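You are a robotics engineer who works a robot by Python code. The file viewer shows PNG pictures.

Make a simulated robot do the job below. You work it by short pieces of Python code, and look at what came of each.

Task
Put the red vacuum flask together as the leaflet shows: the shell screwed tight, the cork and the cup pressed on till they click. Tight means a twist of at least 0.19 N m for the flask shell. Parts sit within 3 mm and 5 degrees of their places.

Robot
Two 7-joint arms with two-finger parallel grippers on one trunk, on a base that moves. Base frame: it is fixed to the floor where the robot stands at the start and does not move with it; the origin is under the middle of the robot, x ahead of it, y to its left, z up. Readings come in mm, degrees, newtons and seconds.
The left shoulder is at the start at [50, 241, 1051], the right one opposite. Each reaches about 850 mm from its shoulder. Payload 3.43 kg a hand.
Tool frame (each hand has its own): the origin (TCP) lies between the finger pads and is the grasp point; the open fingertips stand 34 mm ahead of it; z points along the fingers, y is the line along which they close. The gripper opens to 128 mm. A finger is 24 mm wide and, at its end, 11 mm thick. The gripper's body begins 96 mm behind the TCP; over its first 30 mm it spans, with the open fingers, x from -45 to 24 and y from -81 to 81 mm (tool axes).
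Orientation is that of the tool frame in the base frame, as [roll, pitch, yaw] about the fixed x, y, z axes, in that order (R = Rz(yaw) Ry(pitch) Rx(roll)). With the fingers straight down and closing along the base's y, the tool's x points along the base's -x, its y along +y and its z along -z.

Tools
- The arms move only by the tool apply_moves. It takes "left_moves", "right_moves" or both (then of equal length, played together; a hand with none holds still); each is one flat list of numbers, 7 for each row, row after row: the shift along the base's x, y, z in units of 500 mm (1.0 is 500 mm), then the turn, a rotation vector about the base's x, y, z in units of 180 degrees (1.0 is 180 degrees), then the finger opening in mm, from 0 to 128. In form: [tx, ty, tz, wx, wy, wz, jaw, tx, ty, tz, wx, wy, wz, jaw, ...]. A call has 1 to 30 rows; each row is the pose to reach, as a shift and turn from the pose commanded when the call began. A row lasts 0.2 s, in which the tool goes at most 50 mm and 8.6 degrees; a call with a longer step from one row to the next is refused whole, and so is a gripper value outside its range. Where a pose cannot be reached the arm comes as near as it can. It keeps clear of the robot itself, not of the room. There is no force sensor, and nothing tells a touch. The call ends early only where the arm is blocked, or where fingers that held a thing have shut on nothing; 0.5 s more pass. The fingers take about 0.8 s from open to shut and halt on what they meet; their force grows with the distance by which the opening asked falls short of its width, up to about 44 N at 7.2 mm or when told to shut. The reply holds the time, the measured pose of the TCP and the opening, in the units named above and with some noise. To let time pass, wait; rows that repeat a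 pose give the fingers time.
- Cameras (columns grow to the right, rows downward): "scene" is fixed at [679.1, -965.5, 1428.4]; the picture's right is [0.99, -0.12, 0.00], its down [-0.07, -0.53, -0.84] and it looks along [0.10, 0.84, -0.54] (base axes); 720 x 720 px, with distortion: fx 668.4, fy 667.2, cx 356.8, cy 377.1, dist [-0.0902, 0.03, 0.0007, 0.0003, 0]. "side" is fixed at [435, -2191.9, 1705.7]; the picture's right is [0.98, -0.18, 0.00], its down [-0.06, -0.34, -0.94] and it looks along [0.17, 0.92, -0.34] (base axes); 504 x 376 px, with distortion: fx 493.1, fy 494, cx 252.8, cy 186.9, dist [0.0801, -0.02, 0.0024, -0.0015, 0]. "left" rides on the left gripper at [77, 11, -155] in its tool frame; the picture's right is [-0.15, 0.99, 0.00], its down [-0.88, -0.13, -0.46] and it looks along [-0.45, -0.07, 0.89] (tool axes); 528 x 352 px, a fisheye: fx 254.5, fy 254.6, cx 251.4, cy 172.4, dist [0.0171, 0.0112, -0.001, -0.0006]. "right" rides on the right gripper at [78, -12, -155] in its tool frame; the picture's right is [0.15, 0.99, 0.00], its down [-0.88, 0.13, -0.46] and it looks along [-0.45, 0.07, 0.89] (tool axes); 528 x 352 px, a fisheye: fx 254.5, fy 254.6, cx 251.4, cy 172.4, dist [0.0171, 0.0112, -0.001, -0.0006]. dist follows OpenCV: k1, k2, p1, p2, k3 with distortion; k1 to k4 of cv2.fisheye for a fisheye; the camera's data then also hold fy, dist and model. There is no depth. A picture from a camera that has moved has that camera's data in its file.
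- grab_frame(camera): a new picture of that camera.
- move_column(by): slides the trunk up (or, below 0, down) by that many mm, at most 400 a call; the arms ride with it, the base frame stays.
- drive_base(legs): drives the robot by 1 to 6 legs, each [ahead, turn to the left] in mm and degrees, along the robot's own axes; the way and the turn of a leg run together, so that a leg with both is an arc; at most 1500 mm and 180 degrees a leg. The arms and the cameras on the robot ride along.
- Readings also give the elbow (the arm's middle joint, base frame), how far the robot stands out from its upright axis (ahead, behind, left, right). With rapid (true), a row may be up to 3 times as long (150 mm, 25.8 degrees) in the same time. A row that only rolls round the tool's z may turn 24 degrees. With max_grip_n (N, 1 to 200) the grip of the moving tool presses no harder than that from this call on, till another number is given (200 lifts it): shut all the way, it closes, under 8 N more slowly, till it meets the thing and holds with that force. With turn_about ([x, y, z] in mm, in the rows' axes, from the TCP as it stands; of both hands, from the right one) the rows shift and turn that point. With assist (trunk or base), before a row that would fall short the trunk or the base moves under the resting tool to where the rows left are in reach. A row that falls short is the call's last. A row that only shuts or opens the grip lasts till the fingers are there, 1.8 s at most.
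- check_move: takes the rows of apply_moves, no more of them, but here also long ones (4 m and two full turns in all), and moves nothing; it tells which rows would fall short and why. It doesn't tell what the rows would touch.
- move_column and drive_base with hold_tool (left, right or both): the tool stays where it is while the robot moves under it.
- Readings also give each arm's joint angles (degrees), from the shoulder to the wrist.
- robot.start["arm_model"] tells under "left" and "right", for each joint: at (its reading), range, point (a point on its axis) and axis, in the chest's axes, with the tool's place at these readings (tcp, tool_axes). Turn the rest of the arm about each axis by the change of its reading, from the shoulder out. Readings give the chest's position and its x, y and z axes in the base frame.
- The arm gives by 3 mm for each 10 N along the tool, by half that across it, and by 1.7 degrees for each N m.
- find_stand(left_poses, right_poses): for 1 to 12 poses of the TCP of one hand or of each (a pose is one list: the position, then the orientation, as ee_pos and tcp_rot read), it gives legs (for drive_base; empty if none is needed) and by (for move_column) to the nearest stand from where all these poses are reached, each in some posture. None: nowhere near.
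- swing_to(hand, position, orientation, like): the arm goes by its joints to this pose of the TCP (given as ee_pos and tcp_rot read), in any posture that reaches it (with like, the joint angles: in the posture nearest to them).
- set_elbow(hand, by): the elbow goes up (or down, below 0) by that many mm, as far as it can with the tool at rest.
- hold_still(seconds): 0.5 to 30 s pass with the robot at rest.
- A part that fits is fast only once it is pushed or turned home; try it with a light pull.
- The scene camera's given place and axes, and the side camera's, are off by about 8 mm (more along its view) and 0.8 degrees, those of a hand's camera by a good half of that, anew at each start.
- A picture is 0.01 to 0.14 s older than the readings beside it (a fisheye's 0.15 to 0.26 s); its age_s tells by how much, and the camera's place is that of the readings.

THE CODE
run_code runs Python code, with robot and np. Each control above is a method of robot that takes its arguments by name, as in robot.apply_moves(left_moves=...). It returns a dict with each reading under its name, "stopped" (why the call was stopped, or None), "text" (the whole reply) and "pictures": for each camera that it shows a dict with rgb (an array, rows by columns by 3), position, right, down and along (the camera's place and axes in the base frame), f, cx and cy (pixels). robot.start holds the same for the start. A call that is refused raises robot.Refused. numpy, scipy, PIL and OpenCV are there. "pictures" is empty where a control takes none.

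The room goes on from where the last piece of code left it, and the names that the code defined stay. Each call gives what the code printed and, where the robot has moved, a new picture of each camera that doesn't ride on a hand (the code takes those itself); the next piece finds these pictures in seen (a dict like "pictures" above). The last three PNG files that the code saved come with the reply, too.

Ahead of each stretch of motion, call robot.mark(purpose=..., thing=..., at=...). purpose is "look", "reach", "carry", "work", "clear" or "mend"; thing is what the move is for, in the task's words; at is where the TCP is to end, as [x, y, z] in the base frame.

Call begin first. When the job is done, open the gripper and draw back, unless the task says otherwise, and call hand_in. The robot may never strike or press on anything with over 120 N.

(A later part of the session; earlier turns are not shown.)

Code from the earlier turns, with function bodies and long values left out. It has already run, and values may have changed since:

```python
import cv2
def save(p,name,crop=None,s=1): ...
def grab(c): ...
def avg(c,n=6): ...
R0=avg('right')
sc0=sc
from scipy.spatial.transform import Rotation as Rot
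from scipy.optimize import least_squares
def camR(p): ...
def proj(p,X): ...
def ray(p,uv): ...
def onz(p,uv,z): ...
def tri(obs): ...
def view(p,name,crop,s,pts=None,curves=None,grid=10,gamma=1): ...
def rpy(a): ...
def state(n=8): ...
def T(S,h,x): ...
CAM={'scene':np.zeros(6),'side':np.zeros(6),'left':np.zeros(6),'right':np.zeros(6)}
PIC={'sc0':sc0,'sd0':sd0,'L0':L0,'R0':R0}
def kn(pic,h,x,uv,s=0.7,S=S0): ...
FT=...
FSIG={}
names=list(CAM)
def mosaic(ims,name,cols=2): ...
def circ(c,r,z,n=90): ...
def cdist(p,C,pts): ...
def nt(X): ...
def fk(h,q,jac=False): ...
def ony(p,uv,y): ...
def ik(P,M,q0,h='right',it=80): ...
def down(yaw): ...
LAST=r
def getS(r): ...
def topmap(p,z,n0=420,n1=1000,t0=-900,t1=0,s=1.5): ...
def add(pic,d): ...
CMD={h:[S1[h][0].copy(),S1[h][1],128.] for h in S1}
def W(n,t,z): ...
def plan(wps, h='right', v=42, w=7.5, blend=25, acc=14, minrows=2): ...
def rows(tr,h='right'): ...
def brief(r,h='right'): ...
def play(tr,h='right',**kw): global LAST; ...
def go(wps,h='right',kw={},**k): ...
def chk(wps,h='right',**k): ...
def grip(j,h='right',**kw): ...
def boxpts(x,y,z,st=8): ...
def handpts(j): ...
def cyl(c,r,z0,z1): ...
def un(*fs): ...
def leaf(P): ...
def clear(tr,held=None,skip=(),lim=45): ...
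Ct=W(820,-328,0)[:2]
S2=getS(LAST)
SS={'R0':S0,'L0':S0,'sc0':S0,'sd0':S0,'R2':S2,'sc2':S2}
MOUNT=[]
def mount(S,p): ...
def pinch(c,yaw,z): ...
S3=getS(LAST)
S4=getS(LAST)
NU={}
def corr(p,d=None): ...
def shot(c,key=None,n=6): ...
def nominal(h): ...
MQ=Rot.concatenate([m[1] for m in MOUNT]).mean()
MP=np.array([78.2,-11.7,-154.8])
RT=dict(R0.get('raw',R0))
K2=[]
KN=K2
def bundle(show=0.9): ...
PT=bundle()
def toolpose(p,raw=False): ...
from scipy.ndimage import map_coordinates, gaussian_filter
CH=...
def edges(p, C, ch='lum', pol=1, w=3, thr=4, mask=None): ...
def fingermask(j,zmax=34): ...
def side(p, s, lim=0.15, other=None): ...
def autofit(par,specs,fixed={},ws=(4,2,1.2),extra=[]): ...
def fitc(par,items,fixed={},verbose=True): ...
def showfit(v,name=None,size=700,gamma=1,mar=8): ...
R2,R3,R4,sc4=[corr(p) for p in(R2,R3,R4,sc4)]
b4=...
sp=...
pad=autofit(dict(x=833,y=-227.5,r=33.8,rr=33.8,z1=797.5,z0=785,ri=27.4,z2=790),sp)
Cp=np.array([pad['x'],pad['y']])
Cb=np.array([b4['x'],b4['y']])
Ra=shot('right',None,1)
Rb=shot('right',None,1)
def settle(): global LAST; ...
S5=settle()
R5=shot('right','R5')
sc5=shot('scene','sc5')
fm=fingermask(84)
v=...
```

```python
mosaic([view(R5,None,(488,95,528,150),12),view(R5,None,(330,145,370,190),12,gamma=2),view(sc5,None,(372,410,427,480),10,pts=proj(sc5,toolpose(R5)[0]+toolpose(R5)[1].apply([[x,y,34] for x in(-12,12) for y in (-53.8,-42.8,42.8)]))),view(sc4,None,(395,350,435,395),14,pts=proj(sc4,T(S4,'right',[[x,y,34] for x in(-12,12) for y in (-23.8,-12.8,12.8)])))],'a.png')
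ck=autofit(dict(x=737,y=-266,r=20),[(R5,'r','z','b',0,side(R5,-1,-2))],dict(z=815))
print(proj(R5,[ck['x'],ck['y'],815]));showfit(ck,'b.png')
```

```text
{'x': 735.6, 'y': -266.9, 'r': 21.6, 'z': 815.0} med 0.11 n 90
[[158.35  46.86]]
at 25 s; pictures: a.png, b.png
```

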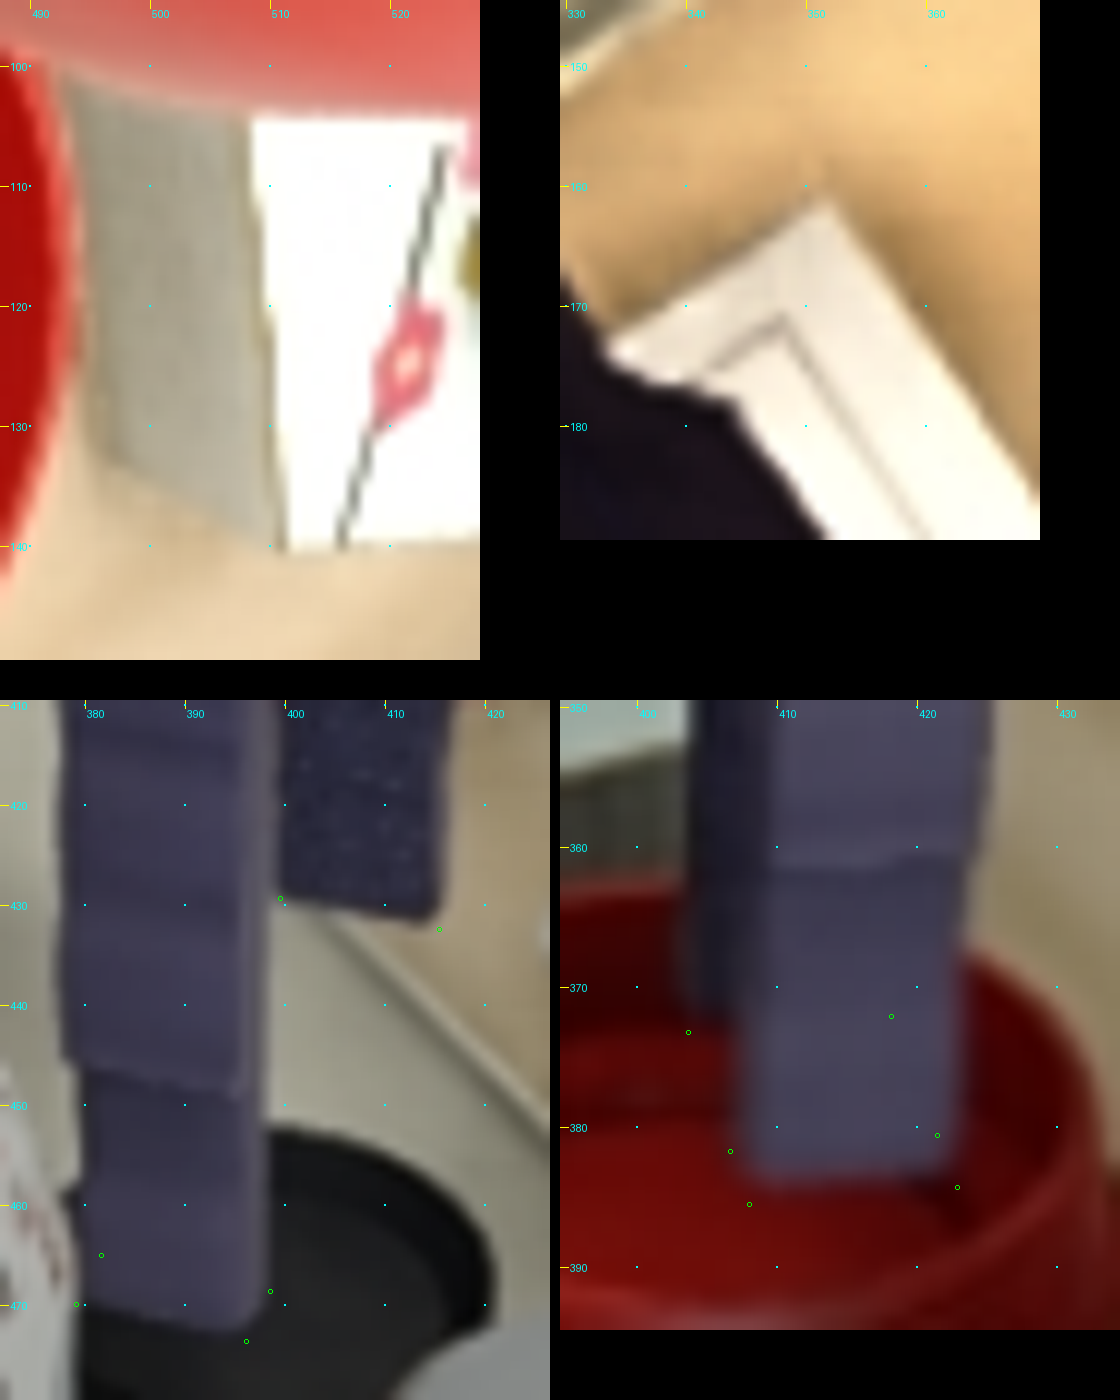

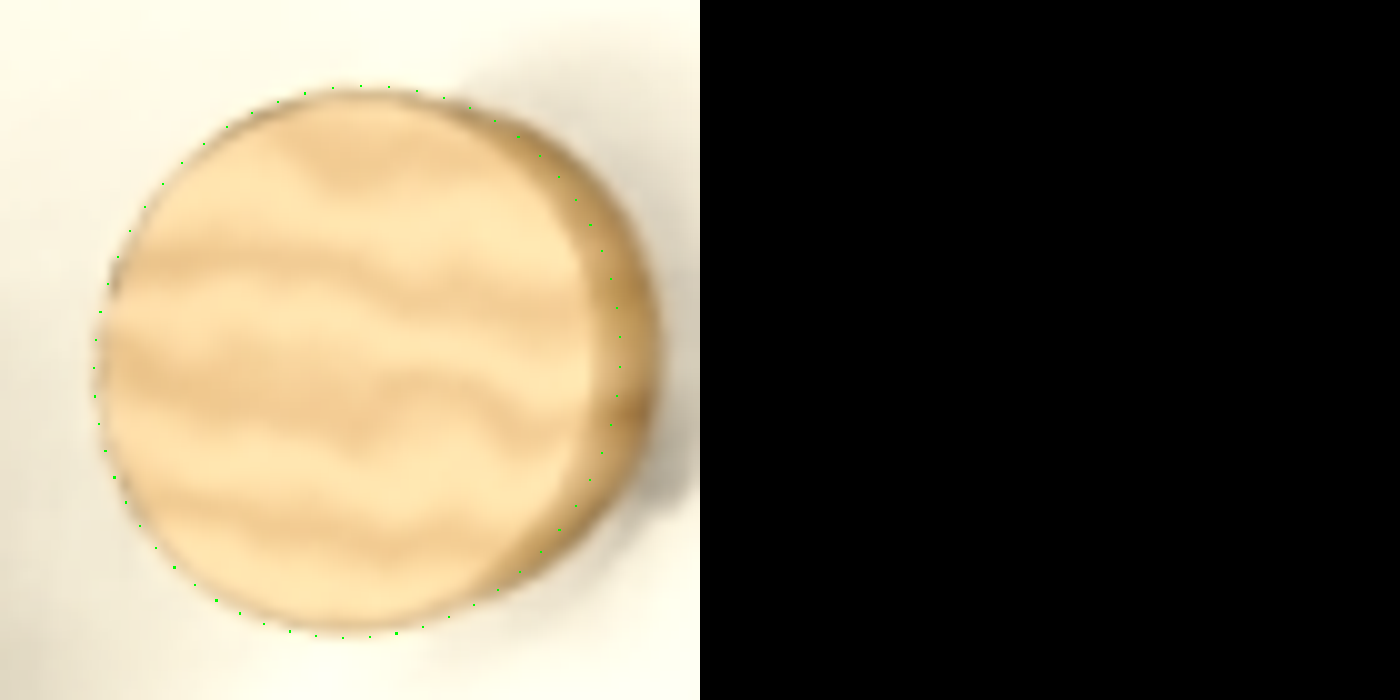

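```python
import inspect
LOOSE={'R2':6,'R3':3,'R4':6,'R1':2,'L1':2}
def bundle(show=0.9):
    keys=list(FT);nk=[k for k,p in PIC.items() if p['name'] in('left','right') and k!='RT' and any(k in f for f in FT.values())]
    X0=[tri([(corr(PIC[k]),np.array(uv)) for k,uv in FT[n].items()])[0] for n in keys]
    o=24+6*len(nk)
    x0=np.r_[np.concatenate([CAM[n] for n in names]),np.zeros(6*len(nk)),np.concatenate(X0)]
    pri=np.r_[[6,6,14,.6,.6,.6]*2,[3.5,3.5,9,.4,.4,.4]*2,np.concatenate([np.array([.6,.6,.6,.08,.08,.08])*LOOSE.get(k,1) for k in nk])]
    OBS={}
    for i,n in enumerate(keys):
        for k,uv in FT[n].items(): OBS.setdefault(k,[]).append((i,uv,FSIG.get(n,.5),n))
    XK=np.array([a[1] for a in KN])
    for i,(k,Xk,uv,s) in enumerate(KN): OBS.setdefault(k,[]).append((len(keys)+i,uv,s,'kn'))
    OA={k:(np.array([a[0] for a in v]),np.array([a[1] for a in v],float),np.array([a[2] for a in v])) for k,v in OBS.items()}
    flat=[i for i,n in enumerate(keys) if n[0] in 'fp']
    def res(x,show=False):
        X=np.r_[x[o:].reshape(-1,3),XK];r=[x[:o]/pri,(X[flat,2]-X[flat,2].mean())/.3]
        for k,(I,UV,SG) in OA.items():
            i=names.index(PIC[k]['name']);d=x[6*i:6*i+6].copy()
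            if k in nk: j=24+6*nk.index(k);d+=x[j:j+6]
            e=proj(corr(PIC[k],d),X[I])-UV;r.append((e/SG[:,None]).ravel())
            if show:
                for a,ee in zip(OBS[k],e):
                    if np.abs(ee).max()>show: print('  res',k,a[3],ee)
        return np.concatenate(r)
    s=least_squares(res,x0,loss='soft_l1',f_scale=2)
    sg=np.sqrt(np.abs(np.diag(np.linalg.pinv(s.jac.T@s.jac))))
    for i,n in enumerate(names): CAM[n]=s.x[6*i:6*i+6];print(n,CAM[n],sg[6*i:6*i+6])
    for i,k in enumerate(nk): NU[k]=s.x[24+6*i:30+6*i];print(' nu',k,NU[k])
    res(s.x,show)
    return dict(zip(keys,s.x[o:].reshape(-1,3)))
add('R5',dict(f3a=(521.4,124.7),p3c=(511.2,140.6),leafB=(352,160.6),corktop=(157.2,47.0),leafL=(348,170.7)))
add('R4',dict(leafL=(167.2,134.4)));add('R2',dict(leafL=(163,171)))
FSIG['corktop']=.8
kn('sc5','right',[-12,42.8,34],(415.2,432.3),.7,S5);kn('sc5','right',[0,-52,33],(387.8,471.3),.7,S5)
I5={'right':(np.zeros(3),Rot.identity(),83.5)}
kn('RT','right',[12,42.9,34],(306.6,147.2),.7,I5);kn('RT','right',[12,-42.9,34],(193.3,131.3),.7,I5)
PT=bundle()
for k in ['p3a','f3a','leafB','ring','shell','liner','corktop','trayBb']: print(k,PT[k])
R5=corr(R5);sc=corr(sc0);sc4=corr(sc4);sc5=corr(sc5);R4=corr(R4)
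sp=[(sc,'r','z1','lum',1,side(sc,-1,.2)),(sc,'r','z0','lum',1,side(sc,1,.8))]
for p in(R5,corr(R3),R4): sp+=[(p,'r','z1','lum',1,side(p,-1)),(p,'r','z0','lum',1,side(p,1,.5)),(p,'ri','z2','lum',-1,side(p,-1,-.1))]
pad=autofit(dict(x=833,y=-227.5,r=33.8,z1=799,z0=785,ri=27,z2=791),sp)
b4=autofit(dict(x=Cb[0],y=Cb[1],r0=55.7,z1=811.3,r1=49,z0=783),[(R5,'r0','z0','g',1,side(R5,1,.5,lambda E,C:E[:,1]>88)),(R5,'r1','z1','g',1,side(R5,-1,.3,lambda E,C:E[:,1]>110)),(sc4,'r1','z1','g',1,side(sc4,-1,.2,lambda E,C:(E[:,0]<402)|(E[:,0]>426))),(sc4,'r0','z0','g',1,side(sc4,1))])
print(toolpose(R5)[0],toolpose(R5)[1].as_euler('xyz',degrees=True),CMD['right'][0])
```

```text
scene [ 8.58 -2.87 13.15  0.08  0.26 -0.33] [1.73 1.49 1.29 0.08 0.09 0.06]
side [ 2.2   0.14 -1.85  0.04 -0.11  0.13] [4.72 4.71 6.19 0.12 0.12 0.18]
left [ 2.76 -0.29 -9.24 -0.19 -0.03  0.25] [0.86 0.9  1.   0.14 0.13 0.11]
right [ 2.48 -3.15 11.91  0.47 -0.09  0.08] [0.43 0.45 0.58 0.12 0.11 0.09]
 nu L0 [-0.04 -0.13 -0.08 -0.    0.01 -0.  ]
 nu R0 [ 0.14  0.28 -0.01  0.03 -0.03  0.  ]
 nu R1 [ 1.11 -0.58 -1.04 -0.04  0.02 -0.05]
 nu L1 [ 0.47  0.5   0.15 -0.01 -0.05  0.04]
 nu R2 [ 0.63 -0.04 -3.85  0.12 -0.03  0.32]
 nu R3 [-0.28 -0.44  1.61 -0.04  0.    0.  ]
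 nu R4 [0.36 0.33 2.14 0.05 0.03 0.18]
 nu R5 [ 0.01 -0.02  0.15  0.   -0.   -0.01]
  res sc0 trayC [-0.94  0.  ]
  res sc0 kn [ 0.92 -0.82]
  res sc0 kn [-0.98  0.  ]
  res R0 p2a [ 1.46 -0.23]
  res L0 corktop [-1.18 -0.51]
  res sc2 kn [0.98 0.42]
  res sc5 kn [-0.16 -1.  ]
p3a [866.27  63.65 810.38]
f3a [901.44  99.12 810.44]
leafB [ 894.41 -137.39  785.08]
ring [ 624.19 -178.72  797.51]
shell [ 737.23 -112.07 1003.54]
liner [ 737.65 -378.24  992.18]
corktop [ 735.86 -266.79  816.4 ]
trayBb [458.76  79.06 784.34]
{'x': 833.9, 'y': -227.4, 'r': 33.3, 'z1': 799.8, 'z0': 785.1, 'ri': 26.8, 'z2': 792.6} med 0.2 n 582
{'x': 882.3, 'y': -13.5, 'r0': 54.2, 'z1': 812.6, 'r1': 47.9, 'z0': 780.6} med 0.17 n 160
[ 834.39 -227.56  866.81] [-179.99    0.55  153.32] [ 833.17 -228.4   866.  ]
at 25 s; pictures: none, as the robot has not moved
```

```python
def here(p,S):
    a,b=toolpose(p,True);return (a+S['right'][0])/2,Rot.concatenate([b,S['right'][1]]).mean()
Cp=np.array([pad['x'],pad['y']]);Cb=np.array([882.5,-13.])
off=here(R5,S5)[0]-CMD['right'][0];print(off)
go([(np.r_[Cp,828.5]-off,None,79)])
grip(0,max_grip_n=9)
R6=shot('right','R6');fm=fingermask(67)
def intool(p):
    q=dict(corr(RT));q['rgb']=p['rgb']
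    # flip so that z is up: (x,-y,-z)
    F=np.diag([1,-1,-1.])
    for k in['position','right','down','along']: q[k]=F@q[k]
    q.pop('raw');return q
p=intool(R6)
v=autofit(dict(x=0,y=0,z1=-29,z2=-36),[(p,'r','z1','lum',1,side(p,-1,.1,fm)),(p,'ri','z2','lum',-1,fm)],dict(r=33.5,ri=27))
view(R6,'a.png',(130,60,380,260),5)
```

```text
[0.69 0.82 1.43]
t 25.9 pos [ 832.3 -228.5  827.5] rot [-180.0, 0.5, 153.4] gap 80.5 | err [-0.9  -0.33  0.43] [-0.23 -0.45  0.4 ] | q [  84.   66. -111.   74.  -85.   63. -125.] elbow [ 586. -338. 1194.] chest 1220.2 
["right joints allow a turn about the tool's z of: [290.0, -40.0]"]
t 27.2 pos [ 832.1 -228.7  827.4] rot [-180.0, 0.6, 153.4] gap 66.2 | err [-1.1  -0.53  0.33] [-0.27 -0.54  0.4 ] | q [  84.   66. -111.   74.  -85.   63. -125.] elbow [ 586. -338. 1194.] chest 1220.2 
["right joints allow a turn about the tool's z of: [290.0, -40.0]"]
{'x': 0.4, 'y': 0.2, 'z1': -28.6, 'z2': -36.4, 'r': 33.5, 'ri': 27.0} med 0.1 n 169
at 27 s; pictures: scene, side, a.png
```

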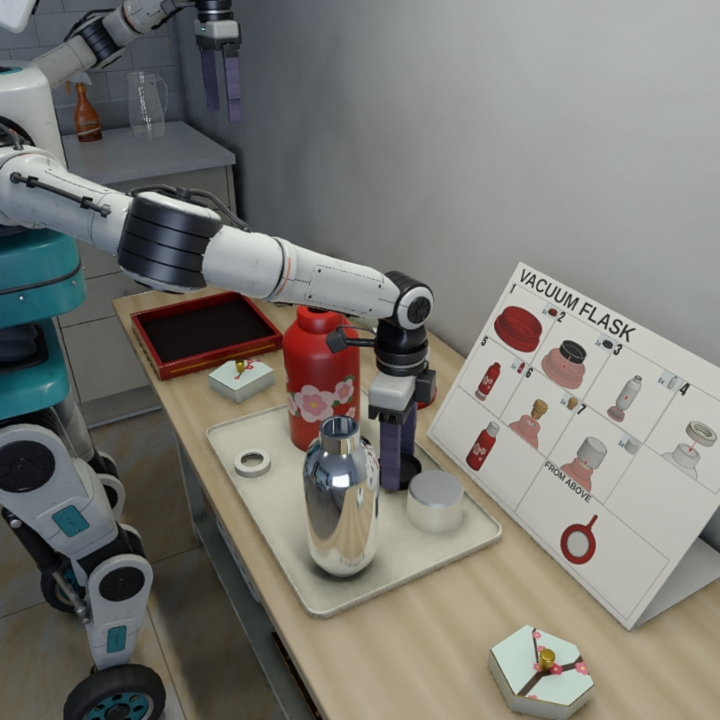

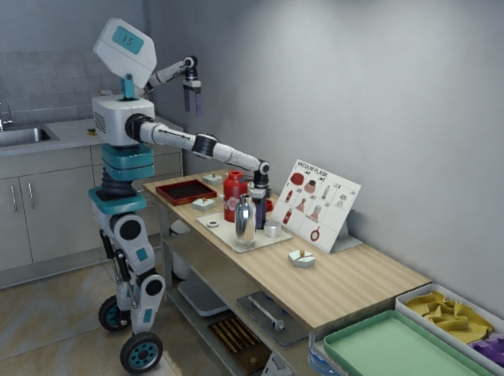

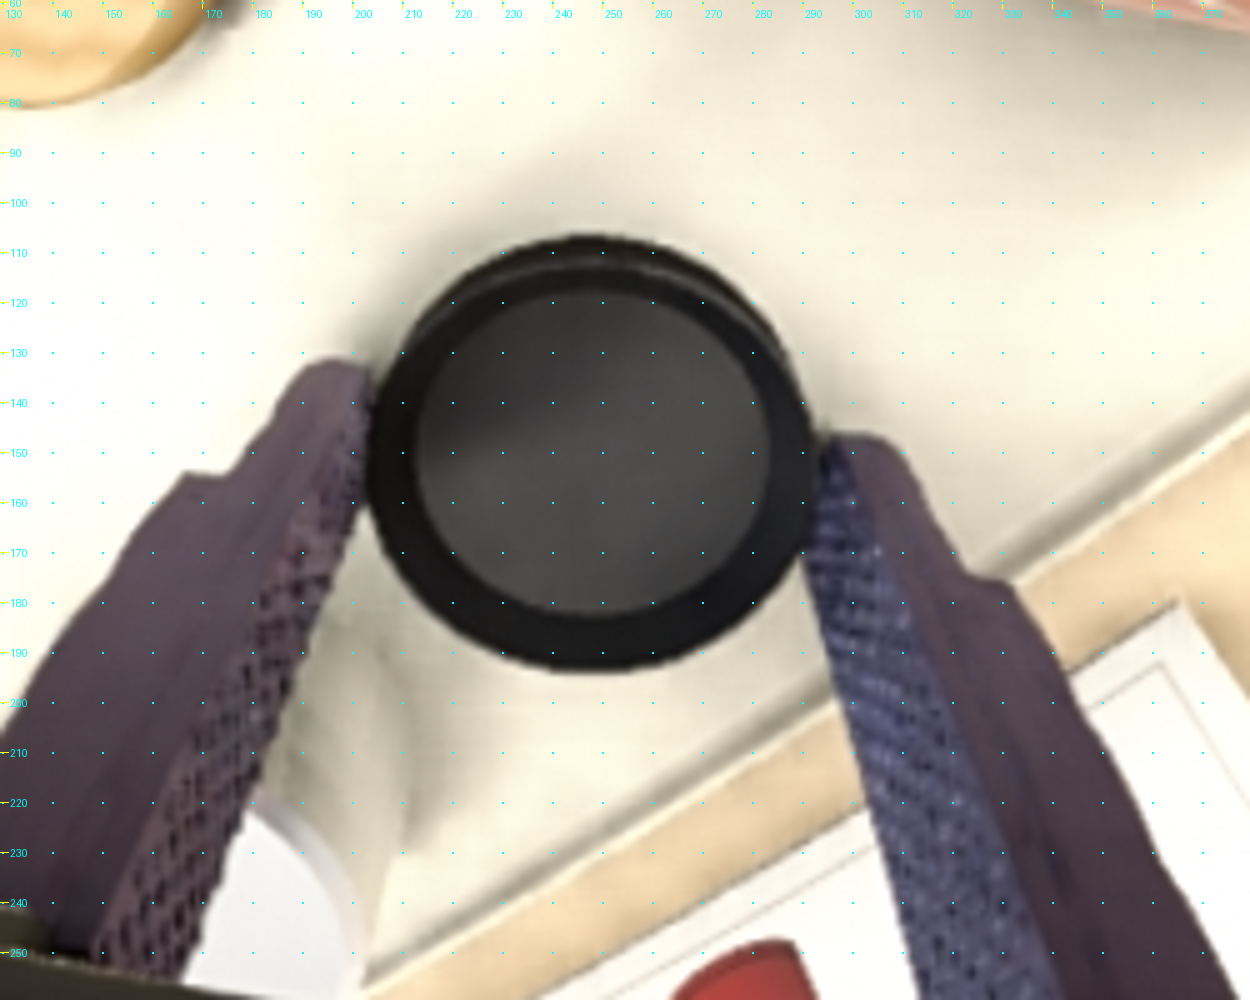

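```python
def heldcyl(r,z0,z1): return np.concatenate([circ((0,0),r,z,36) for z in np.linspace(z0,z1,max(2,int((z1-z0)/10)))])
robot.mark(purpose='carry',thing='black pad',at=[882.5,-13.,847.])
p0=CMD['right'][0]
wp=[(p0+[0,0,32],None,None),(W(772,-455,885),down(156),None),(np.r_[Cb,866],down(160),None),(np.r_[Cb,860],None,None)]
clear(plan(wp,v=15),heldcyl(34,28,43))
tr=plan(wp);clear(tr,heldcyl(34,28,43))
```

```text
clear 20 {('cup', 'fing'): (34, 0), ('liner', 'body'): (37, 0), ('shell', 'cam'): (17, 4), ('cup', 'held'): (22, 0), ('leaf', 'held'): (6, 10), ('leaf', 'fing'): (26, 10), ('leaf', 'body'): (38, 8), ('shell', 'body'): (37, 19), ('tile3', 'held'): (37, 19)}
clear 10 {('cup', 'fing'): (34, 0), ('liner', 'body'): (37, 0), ('shell', 'cam'): (17, 2), ('cup', 'held'): (22, 0), ('leaf', 'held'): (8, 4), ('leaf', 'fing'): (28, 4), ('leaf', 'body'): (39, 4), ('shell', 'body'): (37, 9), ('tile3', 'held'): (37, 9)}
at 27 s; pictures: none, as the robot has not moved
```

```python
wp=[(p0+[0,0,45],None,None),(W(757,-455,905),down(156),None),(np.r_[Cb,876],down(160),None),(np.r_[Cb,860],None,None)]
tr=plan(wp);clear(plan(wp,v=15),heldcyl(34,28,43))
play(tr);S7=settle();R7=shot('right','R7');sc7=shot('scene','sc7');print(mount(S7,R7))
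p=intool(R7)
vp=autofit(dict(x=0,y=0,z1=-29,z2=-36),[(p,'r','z1','r',1,side(p,-1,.1,fm)),(p,'ri','z2','lum',-1,fm)],dict(r=33.5,ri=27))
b7=autofit(dict(x=Cb[0],y=Cb[1],r0=55.7,r1=49,ri=45.5),[(R7,'r0','z0','g',1,side(R7,1,.2,fm)),(R7,'r1','z1','g',1,side(R7,-1,.85,fm)),(R7,'ri','z1','r',1,side(R7,-1,.3,fm))],dict(z1=811.5,z0=783))
mosaic(showfit(vp)+showfit(b7),'a.png');print(toolpose(R7)[0],toolpose(R7)[1].as_euler('xyz',degrees=True))
view(sc7,'b.png',(360,340,450,420),10)
```

```text
clear 21 {('cup', 'fing'): (34, 0), ('liner', 'body'): (37, 0), ('shell', 'cam'): (17, 0), ('cup', 'held'): (22, 1), ('leaf', 'held'): (22, 11), ('leaf', 'fing'): (44, 11), ('shell', 'body'): (37, 20), ('tile3', 'held'): (37, 20)}
t 28.9 pos [874.7 -97.8 894.3] rot [179.9, 0.5, 157.9] gap 52.3 | err [ -7.8 -84.8  34.3] [-0.09 -0.5  -2.1 ] | q [  89.   49. -107.   68.  -84.   73. -119.] elbow [ 636. -261. 1216.] chest 1223.6 STOP: stopped in row 7 (right hand): the held thing left the tool; the commanded pose is now the measured one
time_s: 28.9
left_ee_pos: [592.6, 461.1, 1192.8]
left_tcp_rot: [180.0, 0.1, -159.2]
left_finger_gap: 128.1
left_joint angles: [106.5, 38.7, -76.2, 83.5, -78.8, 115.1, -131.0]
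left_elbow: [344.4, 571.7, 1301.3]
right_ee_pos: [874.7, -97.8, 894.3]
right_tcp_rot: [179.9, 0.5, 157.9]
right_finger_gap: 52.3
right_joint angles: [89.0, 49.1, -106.7, 67.8, -84.1, 73.3, -118.9]
right_elbow: [636.2, -260.7, 1216.0]
right joints allow a turn about the tool's z of: [290.0, -50.0]
trunk travel left (down, up): [-393.0, 8.0]
robot x, y, heading: [223.1, 75.9, 20.7]
stands out: [611.0, 280.0, 488.0, 528.0]
chest position: [221.6, 76.5, 1223.6]
chest axes: [[0.9347, 0.3556, 0.0003], [-0.3556, 0.9347, 0.0004], [-0.0001, -0.0005, 1.0]]
stopped in row 7 (right hand): the held thing left the tool; the commanded pose is now the measured one
Traceback (most recent call last):
  File "code35", line 4, in <module>
    play(tr);S7=settle();R7=shot('right','R7');sc7=shot('scene','sc7');print(mount(S7,R7))
    ~~~~^^^^
  File "code17", line 47, in play
    print(r['text']);raise RuntimeError('stopped')
                     ^^^^^^^^^^^^^^^^^^^^^^^^^^^^^
RuntimeError: stopped
at 29 s; pictures: scene, side
```

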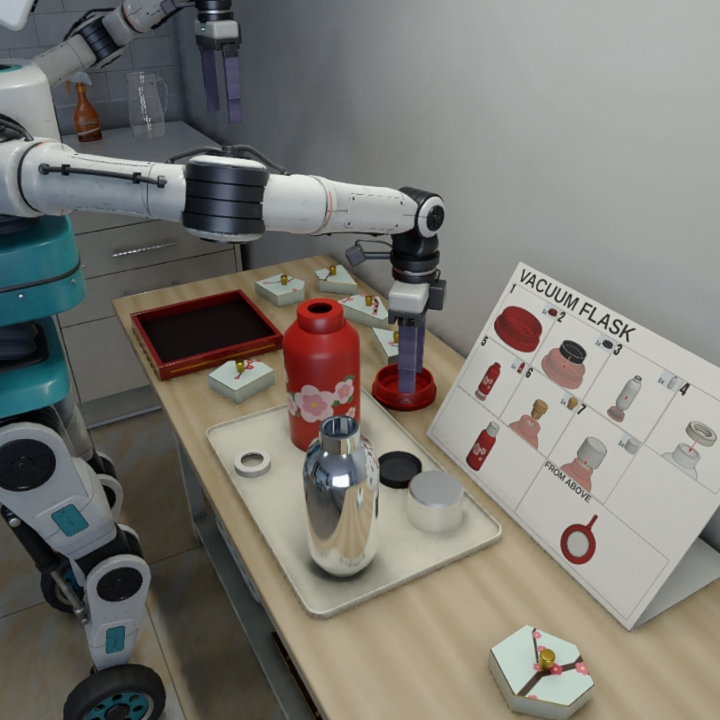

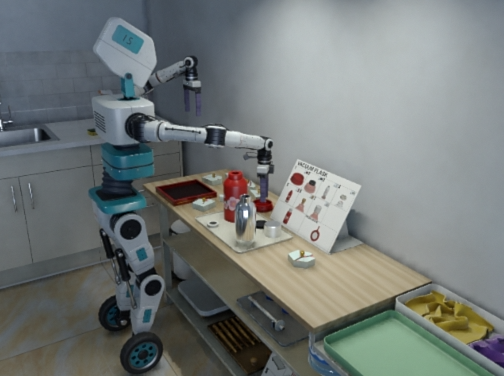

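```python
def resync():
    S=getS(LAST);CMD['right']=[S['right'][0].copy(),S['right'][1],S['right'][2]]
resync()
sc7=shot('scene','sc7');R7=shot('right',None)
fx=dict(r=33.4,z1=799.6,z0=785.3)
for p in (sc,sc7): v=autofit(dict(x=833,y=-226),[(p,'r','z1','lum',1,side(p,-1,.2)),(p,'r','z0','lum',1,side(p,1,.8))],fx)
p=R7;v2=autofit(dict(x=833,y=-226),[(p,'r','z1','lum',1,side(p,-1,.2)),(p,'r','z0','lum',1,side(p,1,.2))],fx,ws=(8,4,2))
mosaic(showfit(v)+showfit(v2),'b.png')
view(R7,'a.png',(0,0,528,352),2.5,grid=0)
```

```text
{'x': 833.2, 'y': -227.9, 'r': 33.4, 'z1': 799.6, 'z0': 785.3} med 0.1 n 75
{'x': 834.8, 'y': -224.6, 'r': 33.4, 'z1': 799.6, 'z0': 785.3} med 0.09 n 75
{'x': 836.1, 'y': -224.4, 'r': 33.4, 'z1': 799.6, 'z0': 785.3} med 0.1 n 106
at 32 s; pictures: b.png, a.png
```

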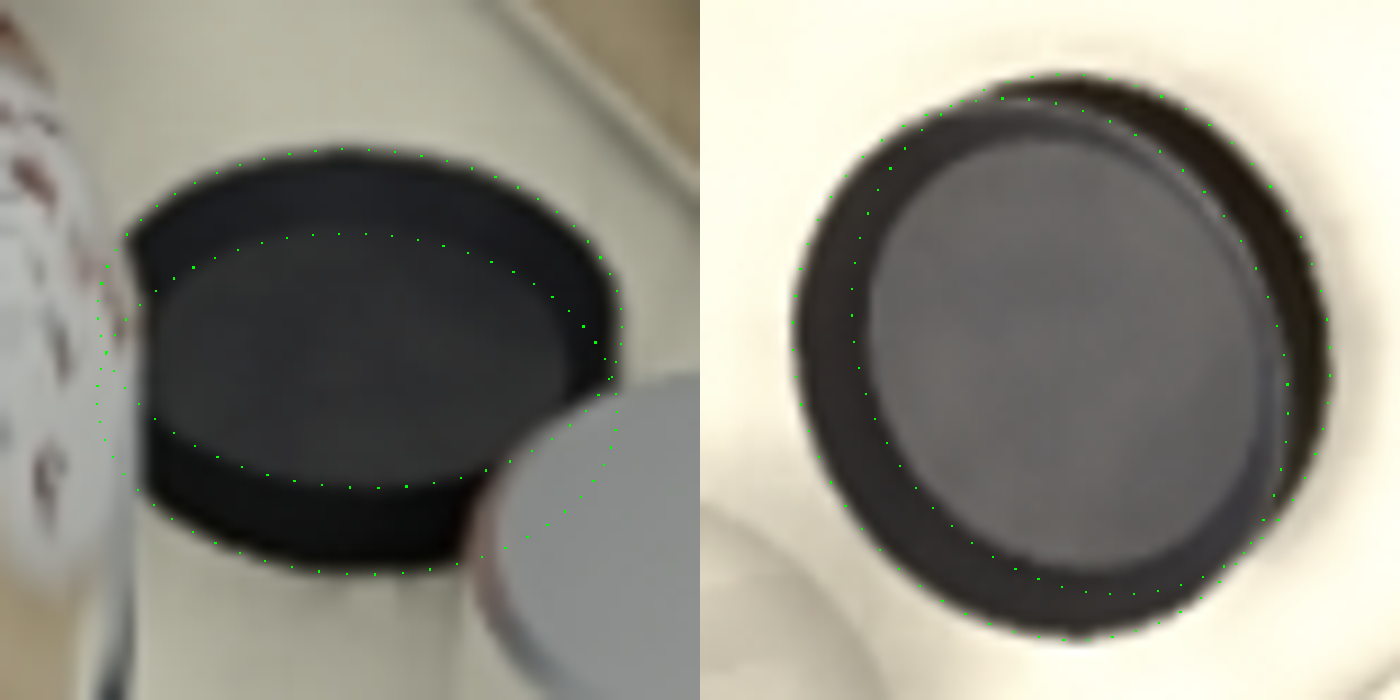

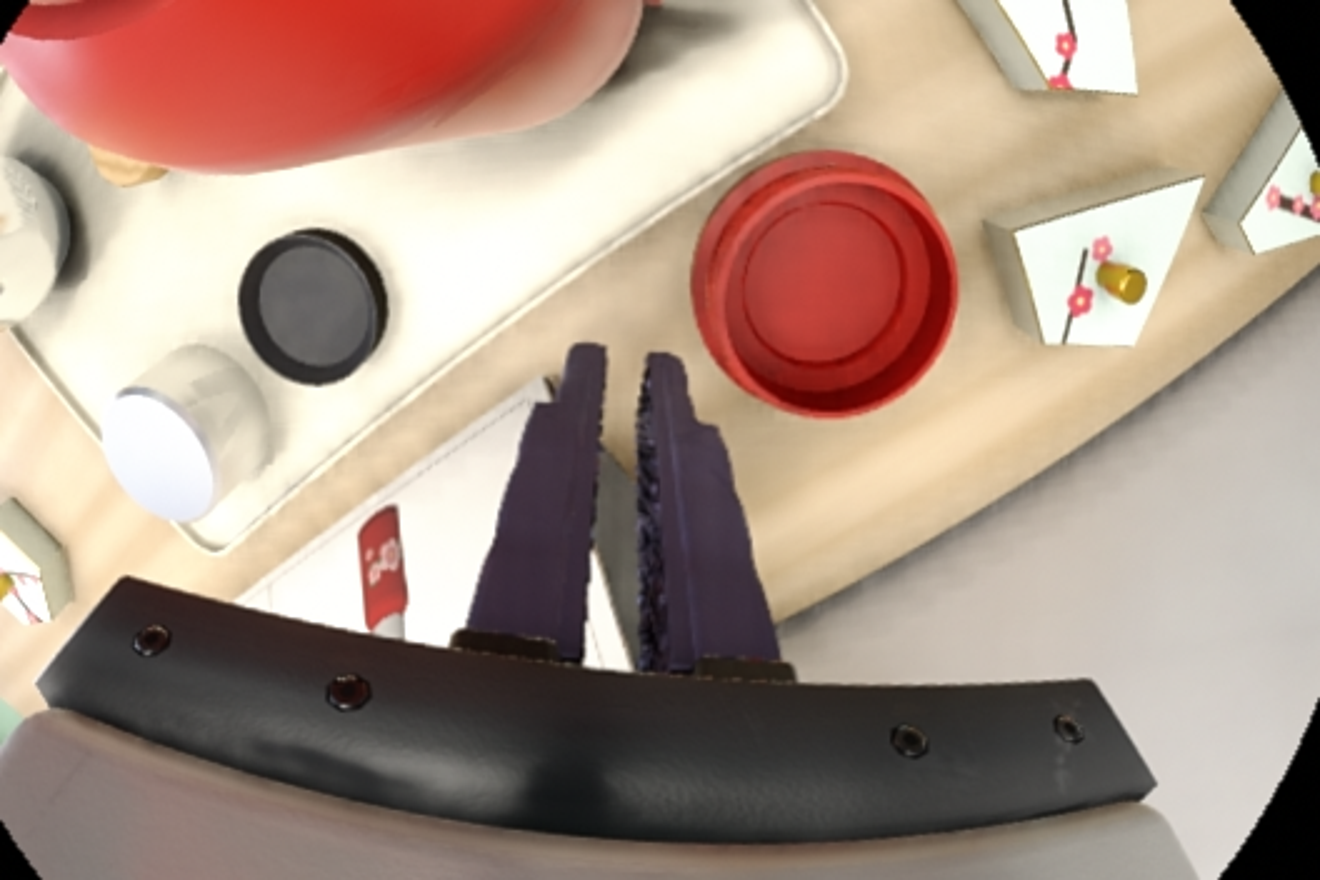

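```python
R7['key']='R7';R7['raw']['key']='R7';PIC['R7']=R7['raw']
Cp=np.array([835.5,-224.5])
robot.mark(purpose='mend',thing='black pad',at=[835.5,-224.5,822.])
wp=[(W(735,-470,895),down(155),70),(np.r_[Cp,865],down(153),79),(np.r_[Cp,822.3],None,79)]
clear(plan(wp,v=15))
go(wp,kw=dict(max_grip_n=200),acc=10)
grip(0,max_grip_n=9)
R8=shot('right','R8');p=intool(R8);print(toolpose(R8)[0])
v=autofit(dict(x=0,y=0,z1=-24,z2=-31),[(p,'r','z1','lum',1,side(p,-1,.1,fm)),(p,'ri','z2','lum',-1,fm)],dict(r=33.5,ri=27))
view(R8,'a.png',(130,60,380,260),5)
```

```text
clear 14 {('shell', 'cam'): (10, 13), ('leaf', 'fing'): (41, 3), ('cup', 'fing'): (19, 13), ('cork', 'fing'): (42, 13), ('liner', 'body'): (42, 13)}
t 34.2 pos [ 834.4 -222.   822.9] rot [180.0, -0.1, 152.9] gap 79.6 | err [-1.1  2.5  0.6] [ 0.05  0.09 -0.1 ] | q [  80.   64. -108.   72.  -86.   64. -125.] elbow [ 585. -334. 1190.] chest 1223.6 
["right joints allow a turn about the tool's z of: [300.0, -40.0]"]
t 35.5 pos [ 834.4 -222.1  822.8] rot [-179.9, -0.1, 152.9] gap 66.5 | err [-1.1  2.4  0.5] [-0.04  0.13 -0.1 ] | q [  80.   64. -108.   72.  -86.   64. -125.] elbow [ 585. -334. 1190.] chest 1223.6 
["right joints allow a turn about the tool's z of: [300.0, -40.0]"]
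[ 835.3  -223.47  822.08]
{'x': -0.5, 'y': -0.1, 'z1': -22.7, 'z2': -30.5, 'r': 33.5, 'ri': 27.0} med 0.1 n 170
at 36 s; pictures: scene, side, a.png
```

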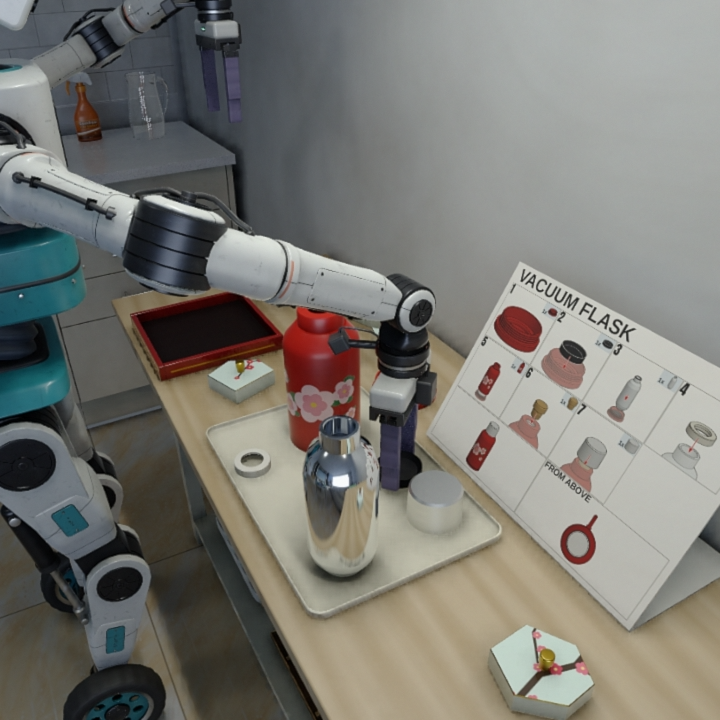

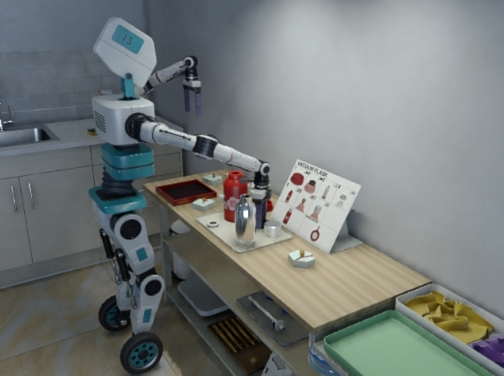

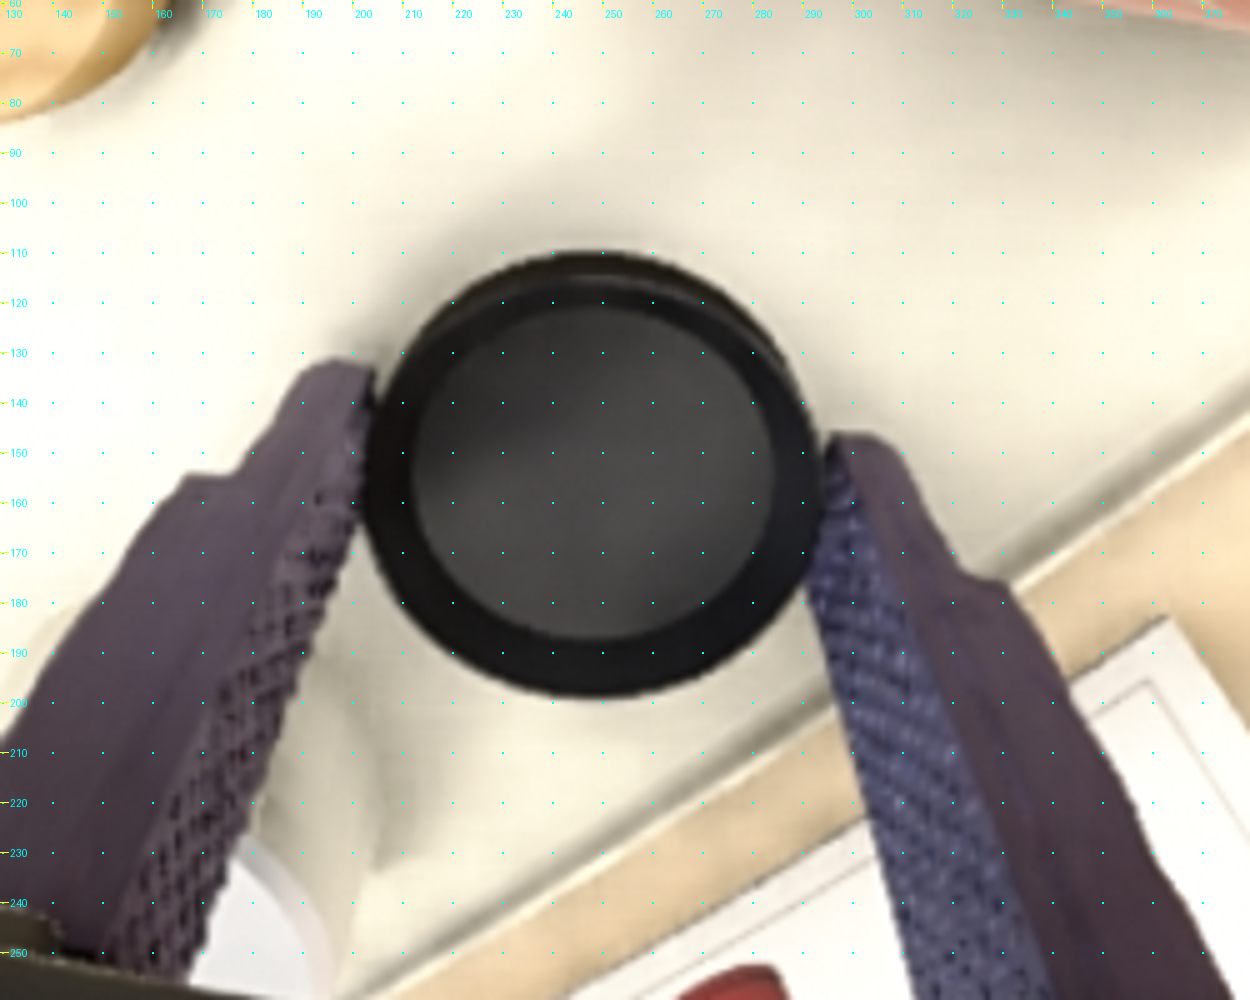

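```python
robot.mark(purpose='carry',thing='black pad',at=[882.5,-13.,847.])
go([(CMD['right'][0]+[0,0,10],None,None)],minrows=3)
R9=shot('right',None);p=intool(R9)
v=autofit(dict(x=0,y=0,z1=-24,z2=-31),[(p,'r','z1','lum',1,side(p,-1,.1,fm)),(p,'ri','z2','lum',-1,fm)],dict(r=33.5,ri=27))
R7=corr(R7)
b7=autofit(dict(x=Cb[0],y=Cb[1],r0=55.7,r1=49,ri=45.5,rs=35),[(R7,'r0','z0','g',1,side(R7,1,.4)),(R7,'r1','z1','g',1,side(R7,-1,.7)),(R7,'ri','z1','r',1,side(R7,-1,-2)),(R7,'rs','z3','r',1,side(R7,-1,-2))],dict(z1=811.5,z0=783,z3=791))
mosaic(showfit(v)+showfit(b7),'a.png')
```

```text
t 36.4 pos [ 835.3 -222.5  830.8] rot [-179.9, -0.1, 152.9] gap 66.5 | err [-0.2  2.  -1.5] [-0.04  0.13 -0.1 ] | q [  82.   65. -108.   73.  -86.   65. -124.] elbow [ 587. -335. 1194.] chest 1223.6 
["right joints allow a turn about the tool's z of: [290.0, -40.0]"]
{'x': -0.5, 'y': -0.1, 'z1': -22.6, 'z2': -30.4, 'r': 33.5, 'ri': 27.0} med 0.1 n 170
{'x': 883.2, 'y': -12.8, 'r0': 56.0, 'r1': 49.1, 'ri': 45.8, 'rs': 35.8, 'z1': 811.5, 'z0': 783.0, 'z3': 791.0} med 0.19 n 310
at 36 s; pictures: scene, side, a.png
```

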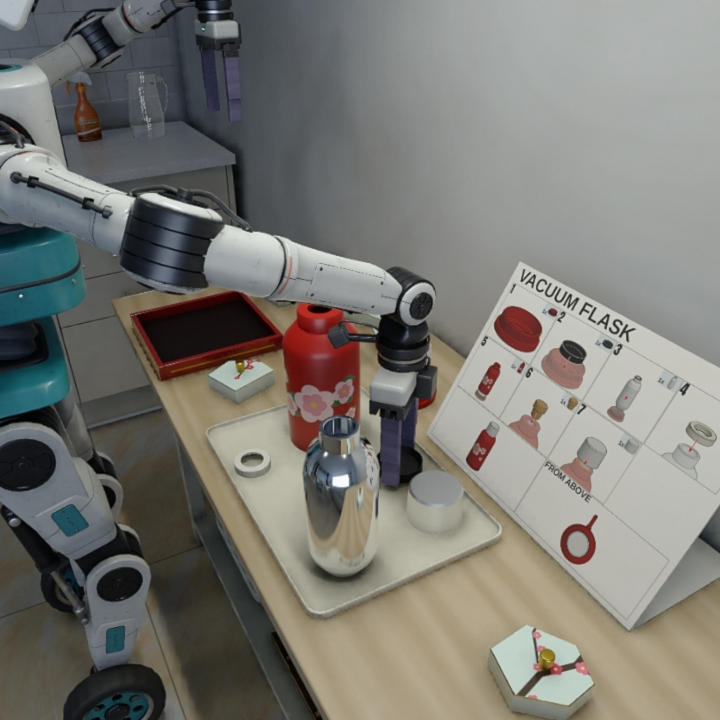

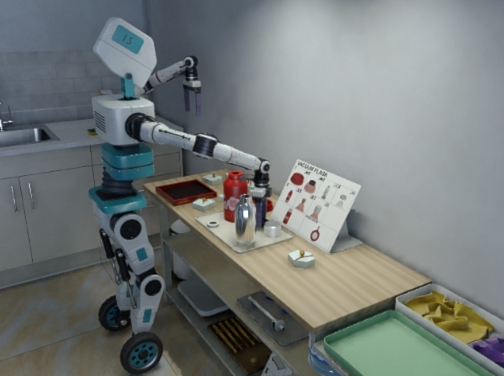

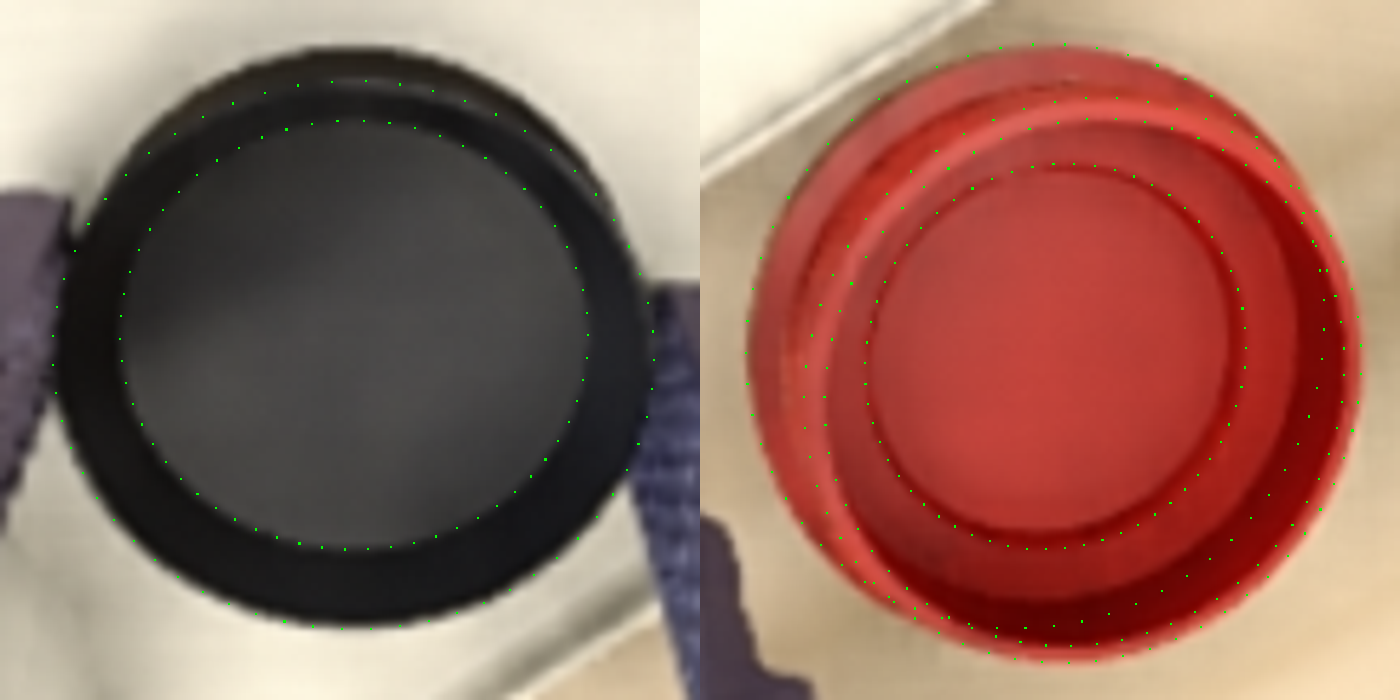

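```python
Cb=np.array([883.,-12.8]);p0=CMD['right'][0];off=np.array([-.3,1.5,0])
wp=[(p0+[0,0,40],None,None),(W(757,-457,898),down(156),None),(np.r_[Cb,868]-off,down(160),None),(np.r_[Cb,852]-off,None,None)]
clear(plan(wp,v=15),heldcyl(34,22,37))
go(wp,acc=10);S10=settle();R10=shot('right','R10');sc10=shot('scene','sc10');print(mount(S10,R10))
p=intool(R10)
vp=autofit(dict(x=0,y=0,z1=-23,z2=-30.5),[(p,'r','z1','r',1,side(p,-1,.1,fm)),(p,'ri','z2','lum',-1,fm)],dict(r=33.5,ri=27))
p=R10
b7=autofit(dict(x=Cb[0],y=Cb[1],r0=55.7,r1=49,ri=45.5),[(p,'r0','z0','g',1,side(p,1,.4,fm)),(p,'r1','z1','g',1,side(p,-1,.7,fm)),(p,'ri','z1','r',1,side(p,-1,.3,fm))],dict(z1=811.5,z0=783))
mosaic(showfit(vp)+showfit(b7),'a.png');a,b=toolpose(R10);print(a,b.as_euler('xyz',degrees=True),'pad at',a+b.apply([vp['x'],-vp['y'],30]))
view(sc10,'b.png',(360,340,450,420),10)
```

```text
clear 20 {('cup', 'fing'): (38, 0), ('liner', 'body'): (42, 0), ('shell', 'cam'): (18, 0), ('cup', 'held'): (24, 0), ('leaf', 'held'): (21, 10), ('leaf', 'fing'): (40, 10), ('shell', 'body'): (32, 19), ('tile3', 'held'): (38, 19)}
t 38.9 pos [884.3 -13.5 852.1] rot [-179.8, 0.0, 159.6] gap 66.5 | err [1.  0.8 0.1] [-0.19  0.07 -0.4 ] | q [  83.   34. -106.   55.  -83.   71. -118.] elbow [ 655. -186. 1187.] chest 1219.0 
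["right joints allow a turn about the tool's z of: [290.0, -50.0]"]
t 39.4 pos [884.3 -13.5 852.4] rot [-179.9, 0.1, 159.6] gap 66.5 | err [1.  0.8 0.4] [-0.13 -0.06 -0.4 ] | q [  84.   34. -106.   55.  -83.   71. -118.] elbow [ 658. -188. 1184.] chest 1219.0 
[  78.44  -10.97 -153.62  -22.32  -19.28   79.89]
{'x': -0.4, 'y': -0.1, 'z1': -22.5, 'z2': -30.4, 'r': 33.5, 'ri': 27.0} med 0.12 n 156
{'x': 881.1, 'y': -12.2, 'r0': 55.6, 'r1': 48.6, 'ri': 45.6, 'z1': 811.5, 'z0': 783.0} med 0.11 n 72
[884.26 -12.6  851.17] [-179.93    0.06  159.62] pad at [884.72 -12.74 821.17]
at 39 s; pictures: scene, side, a.png, b.png
```

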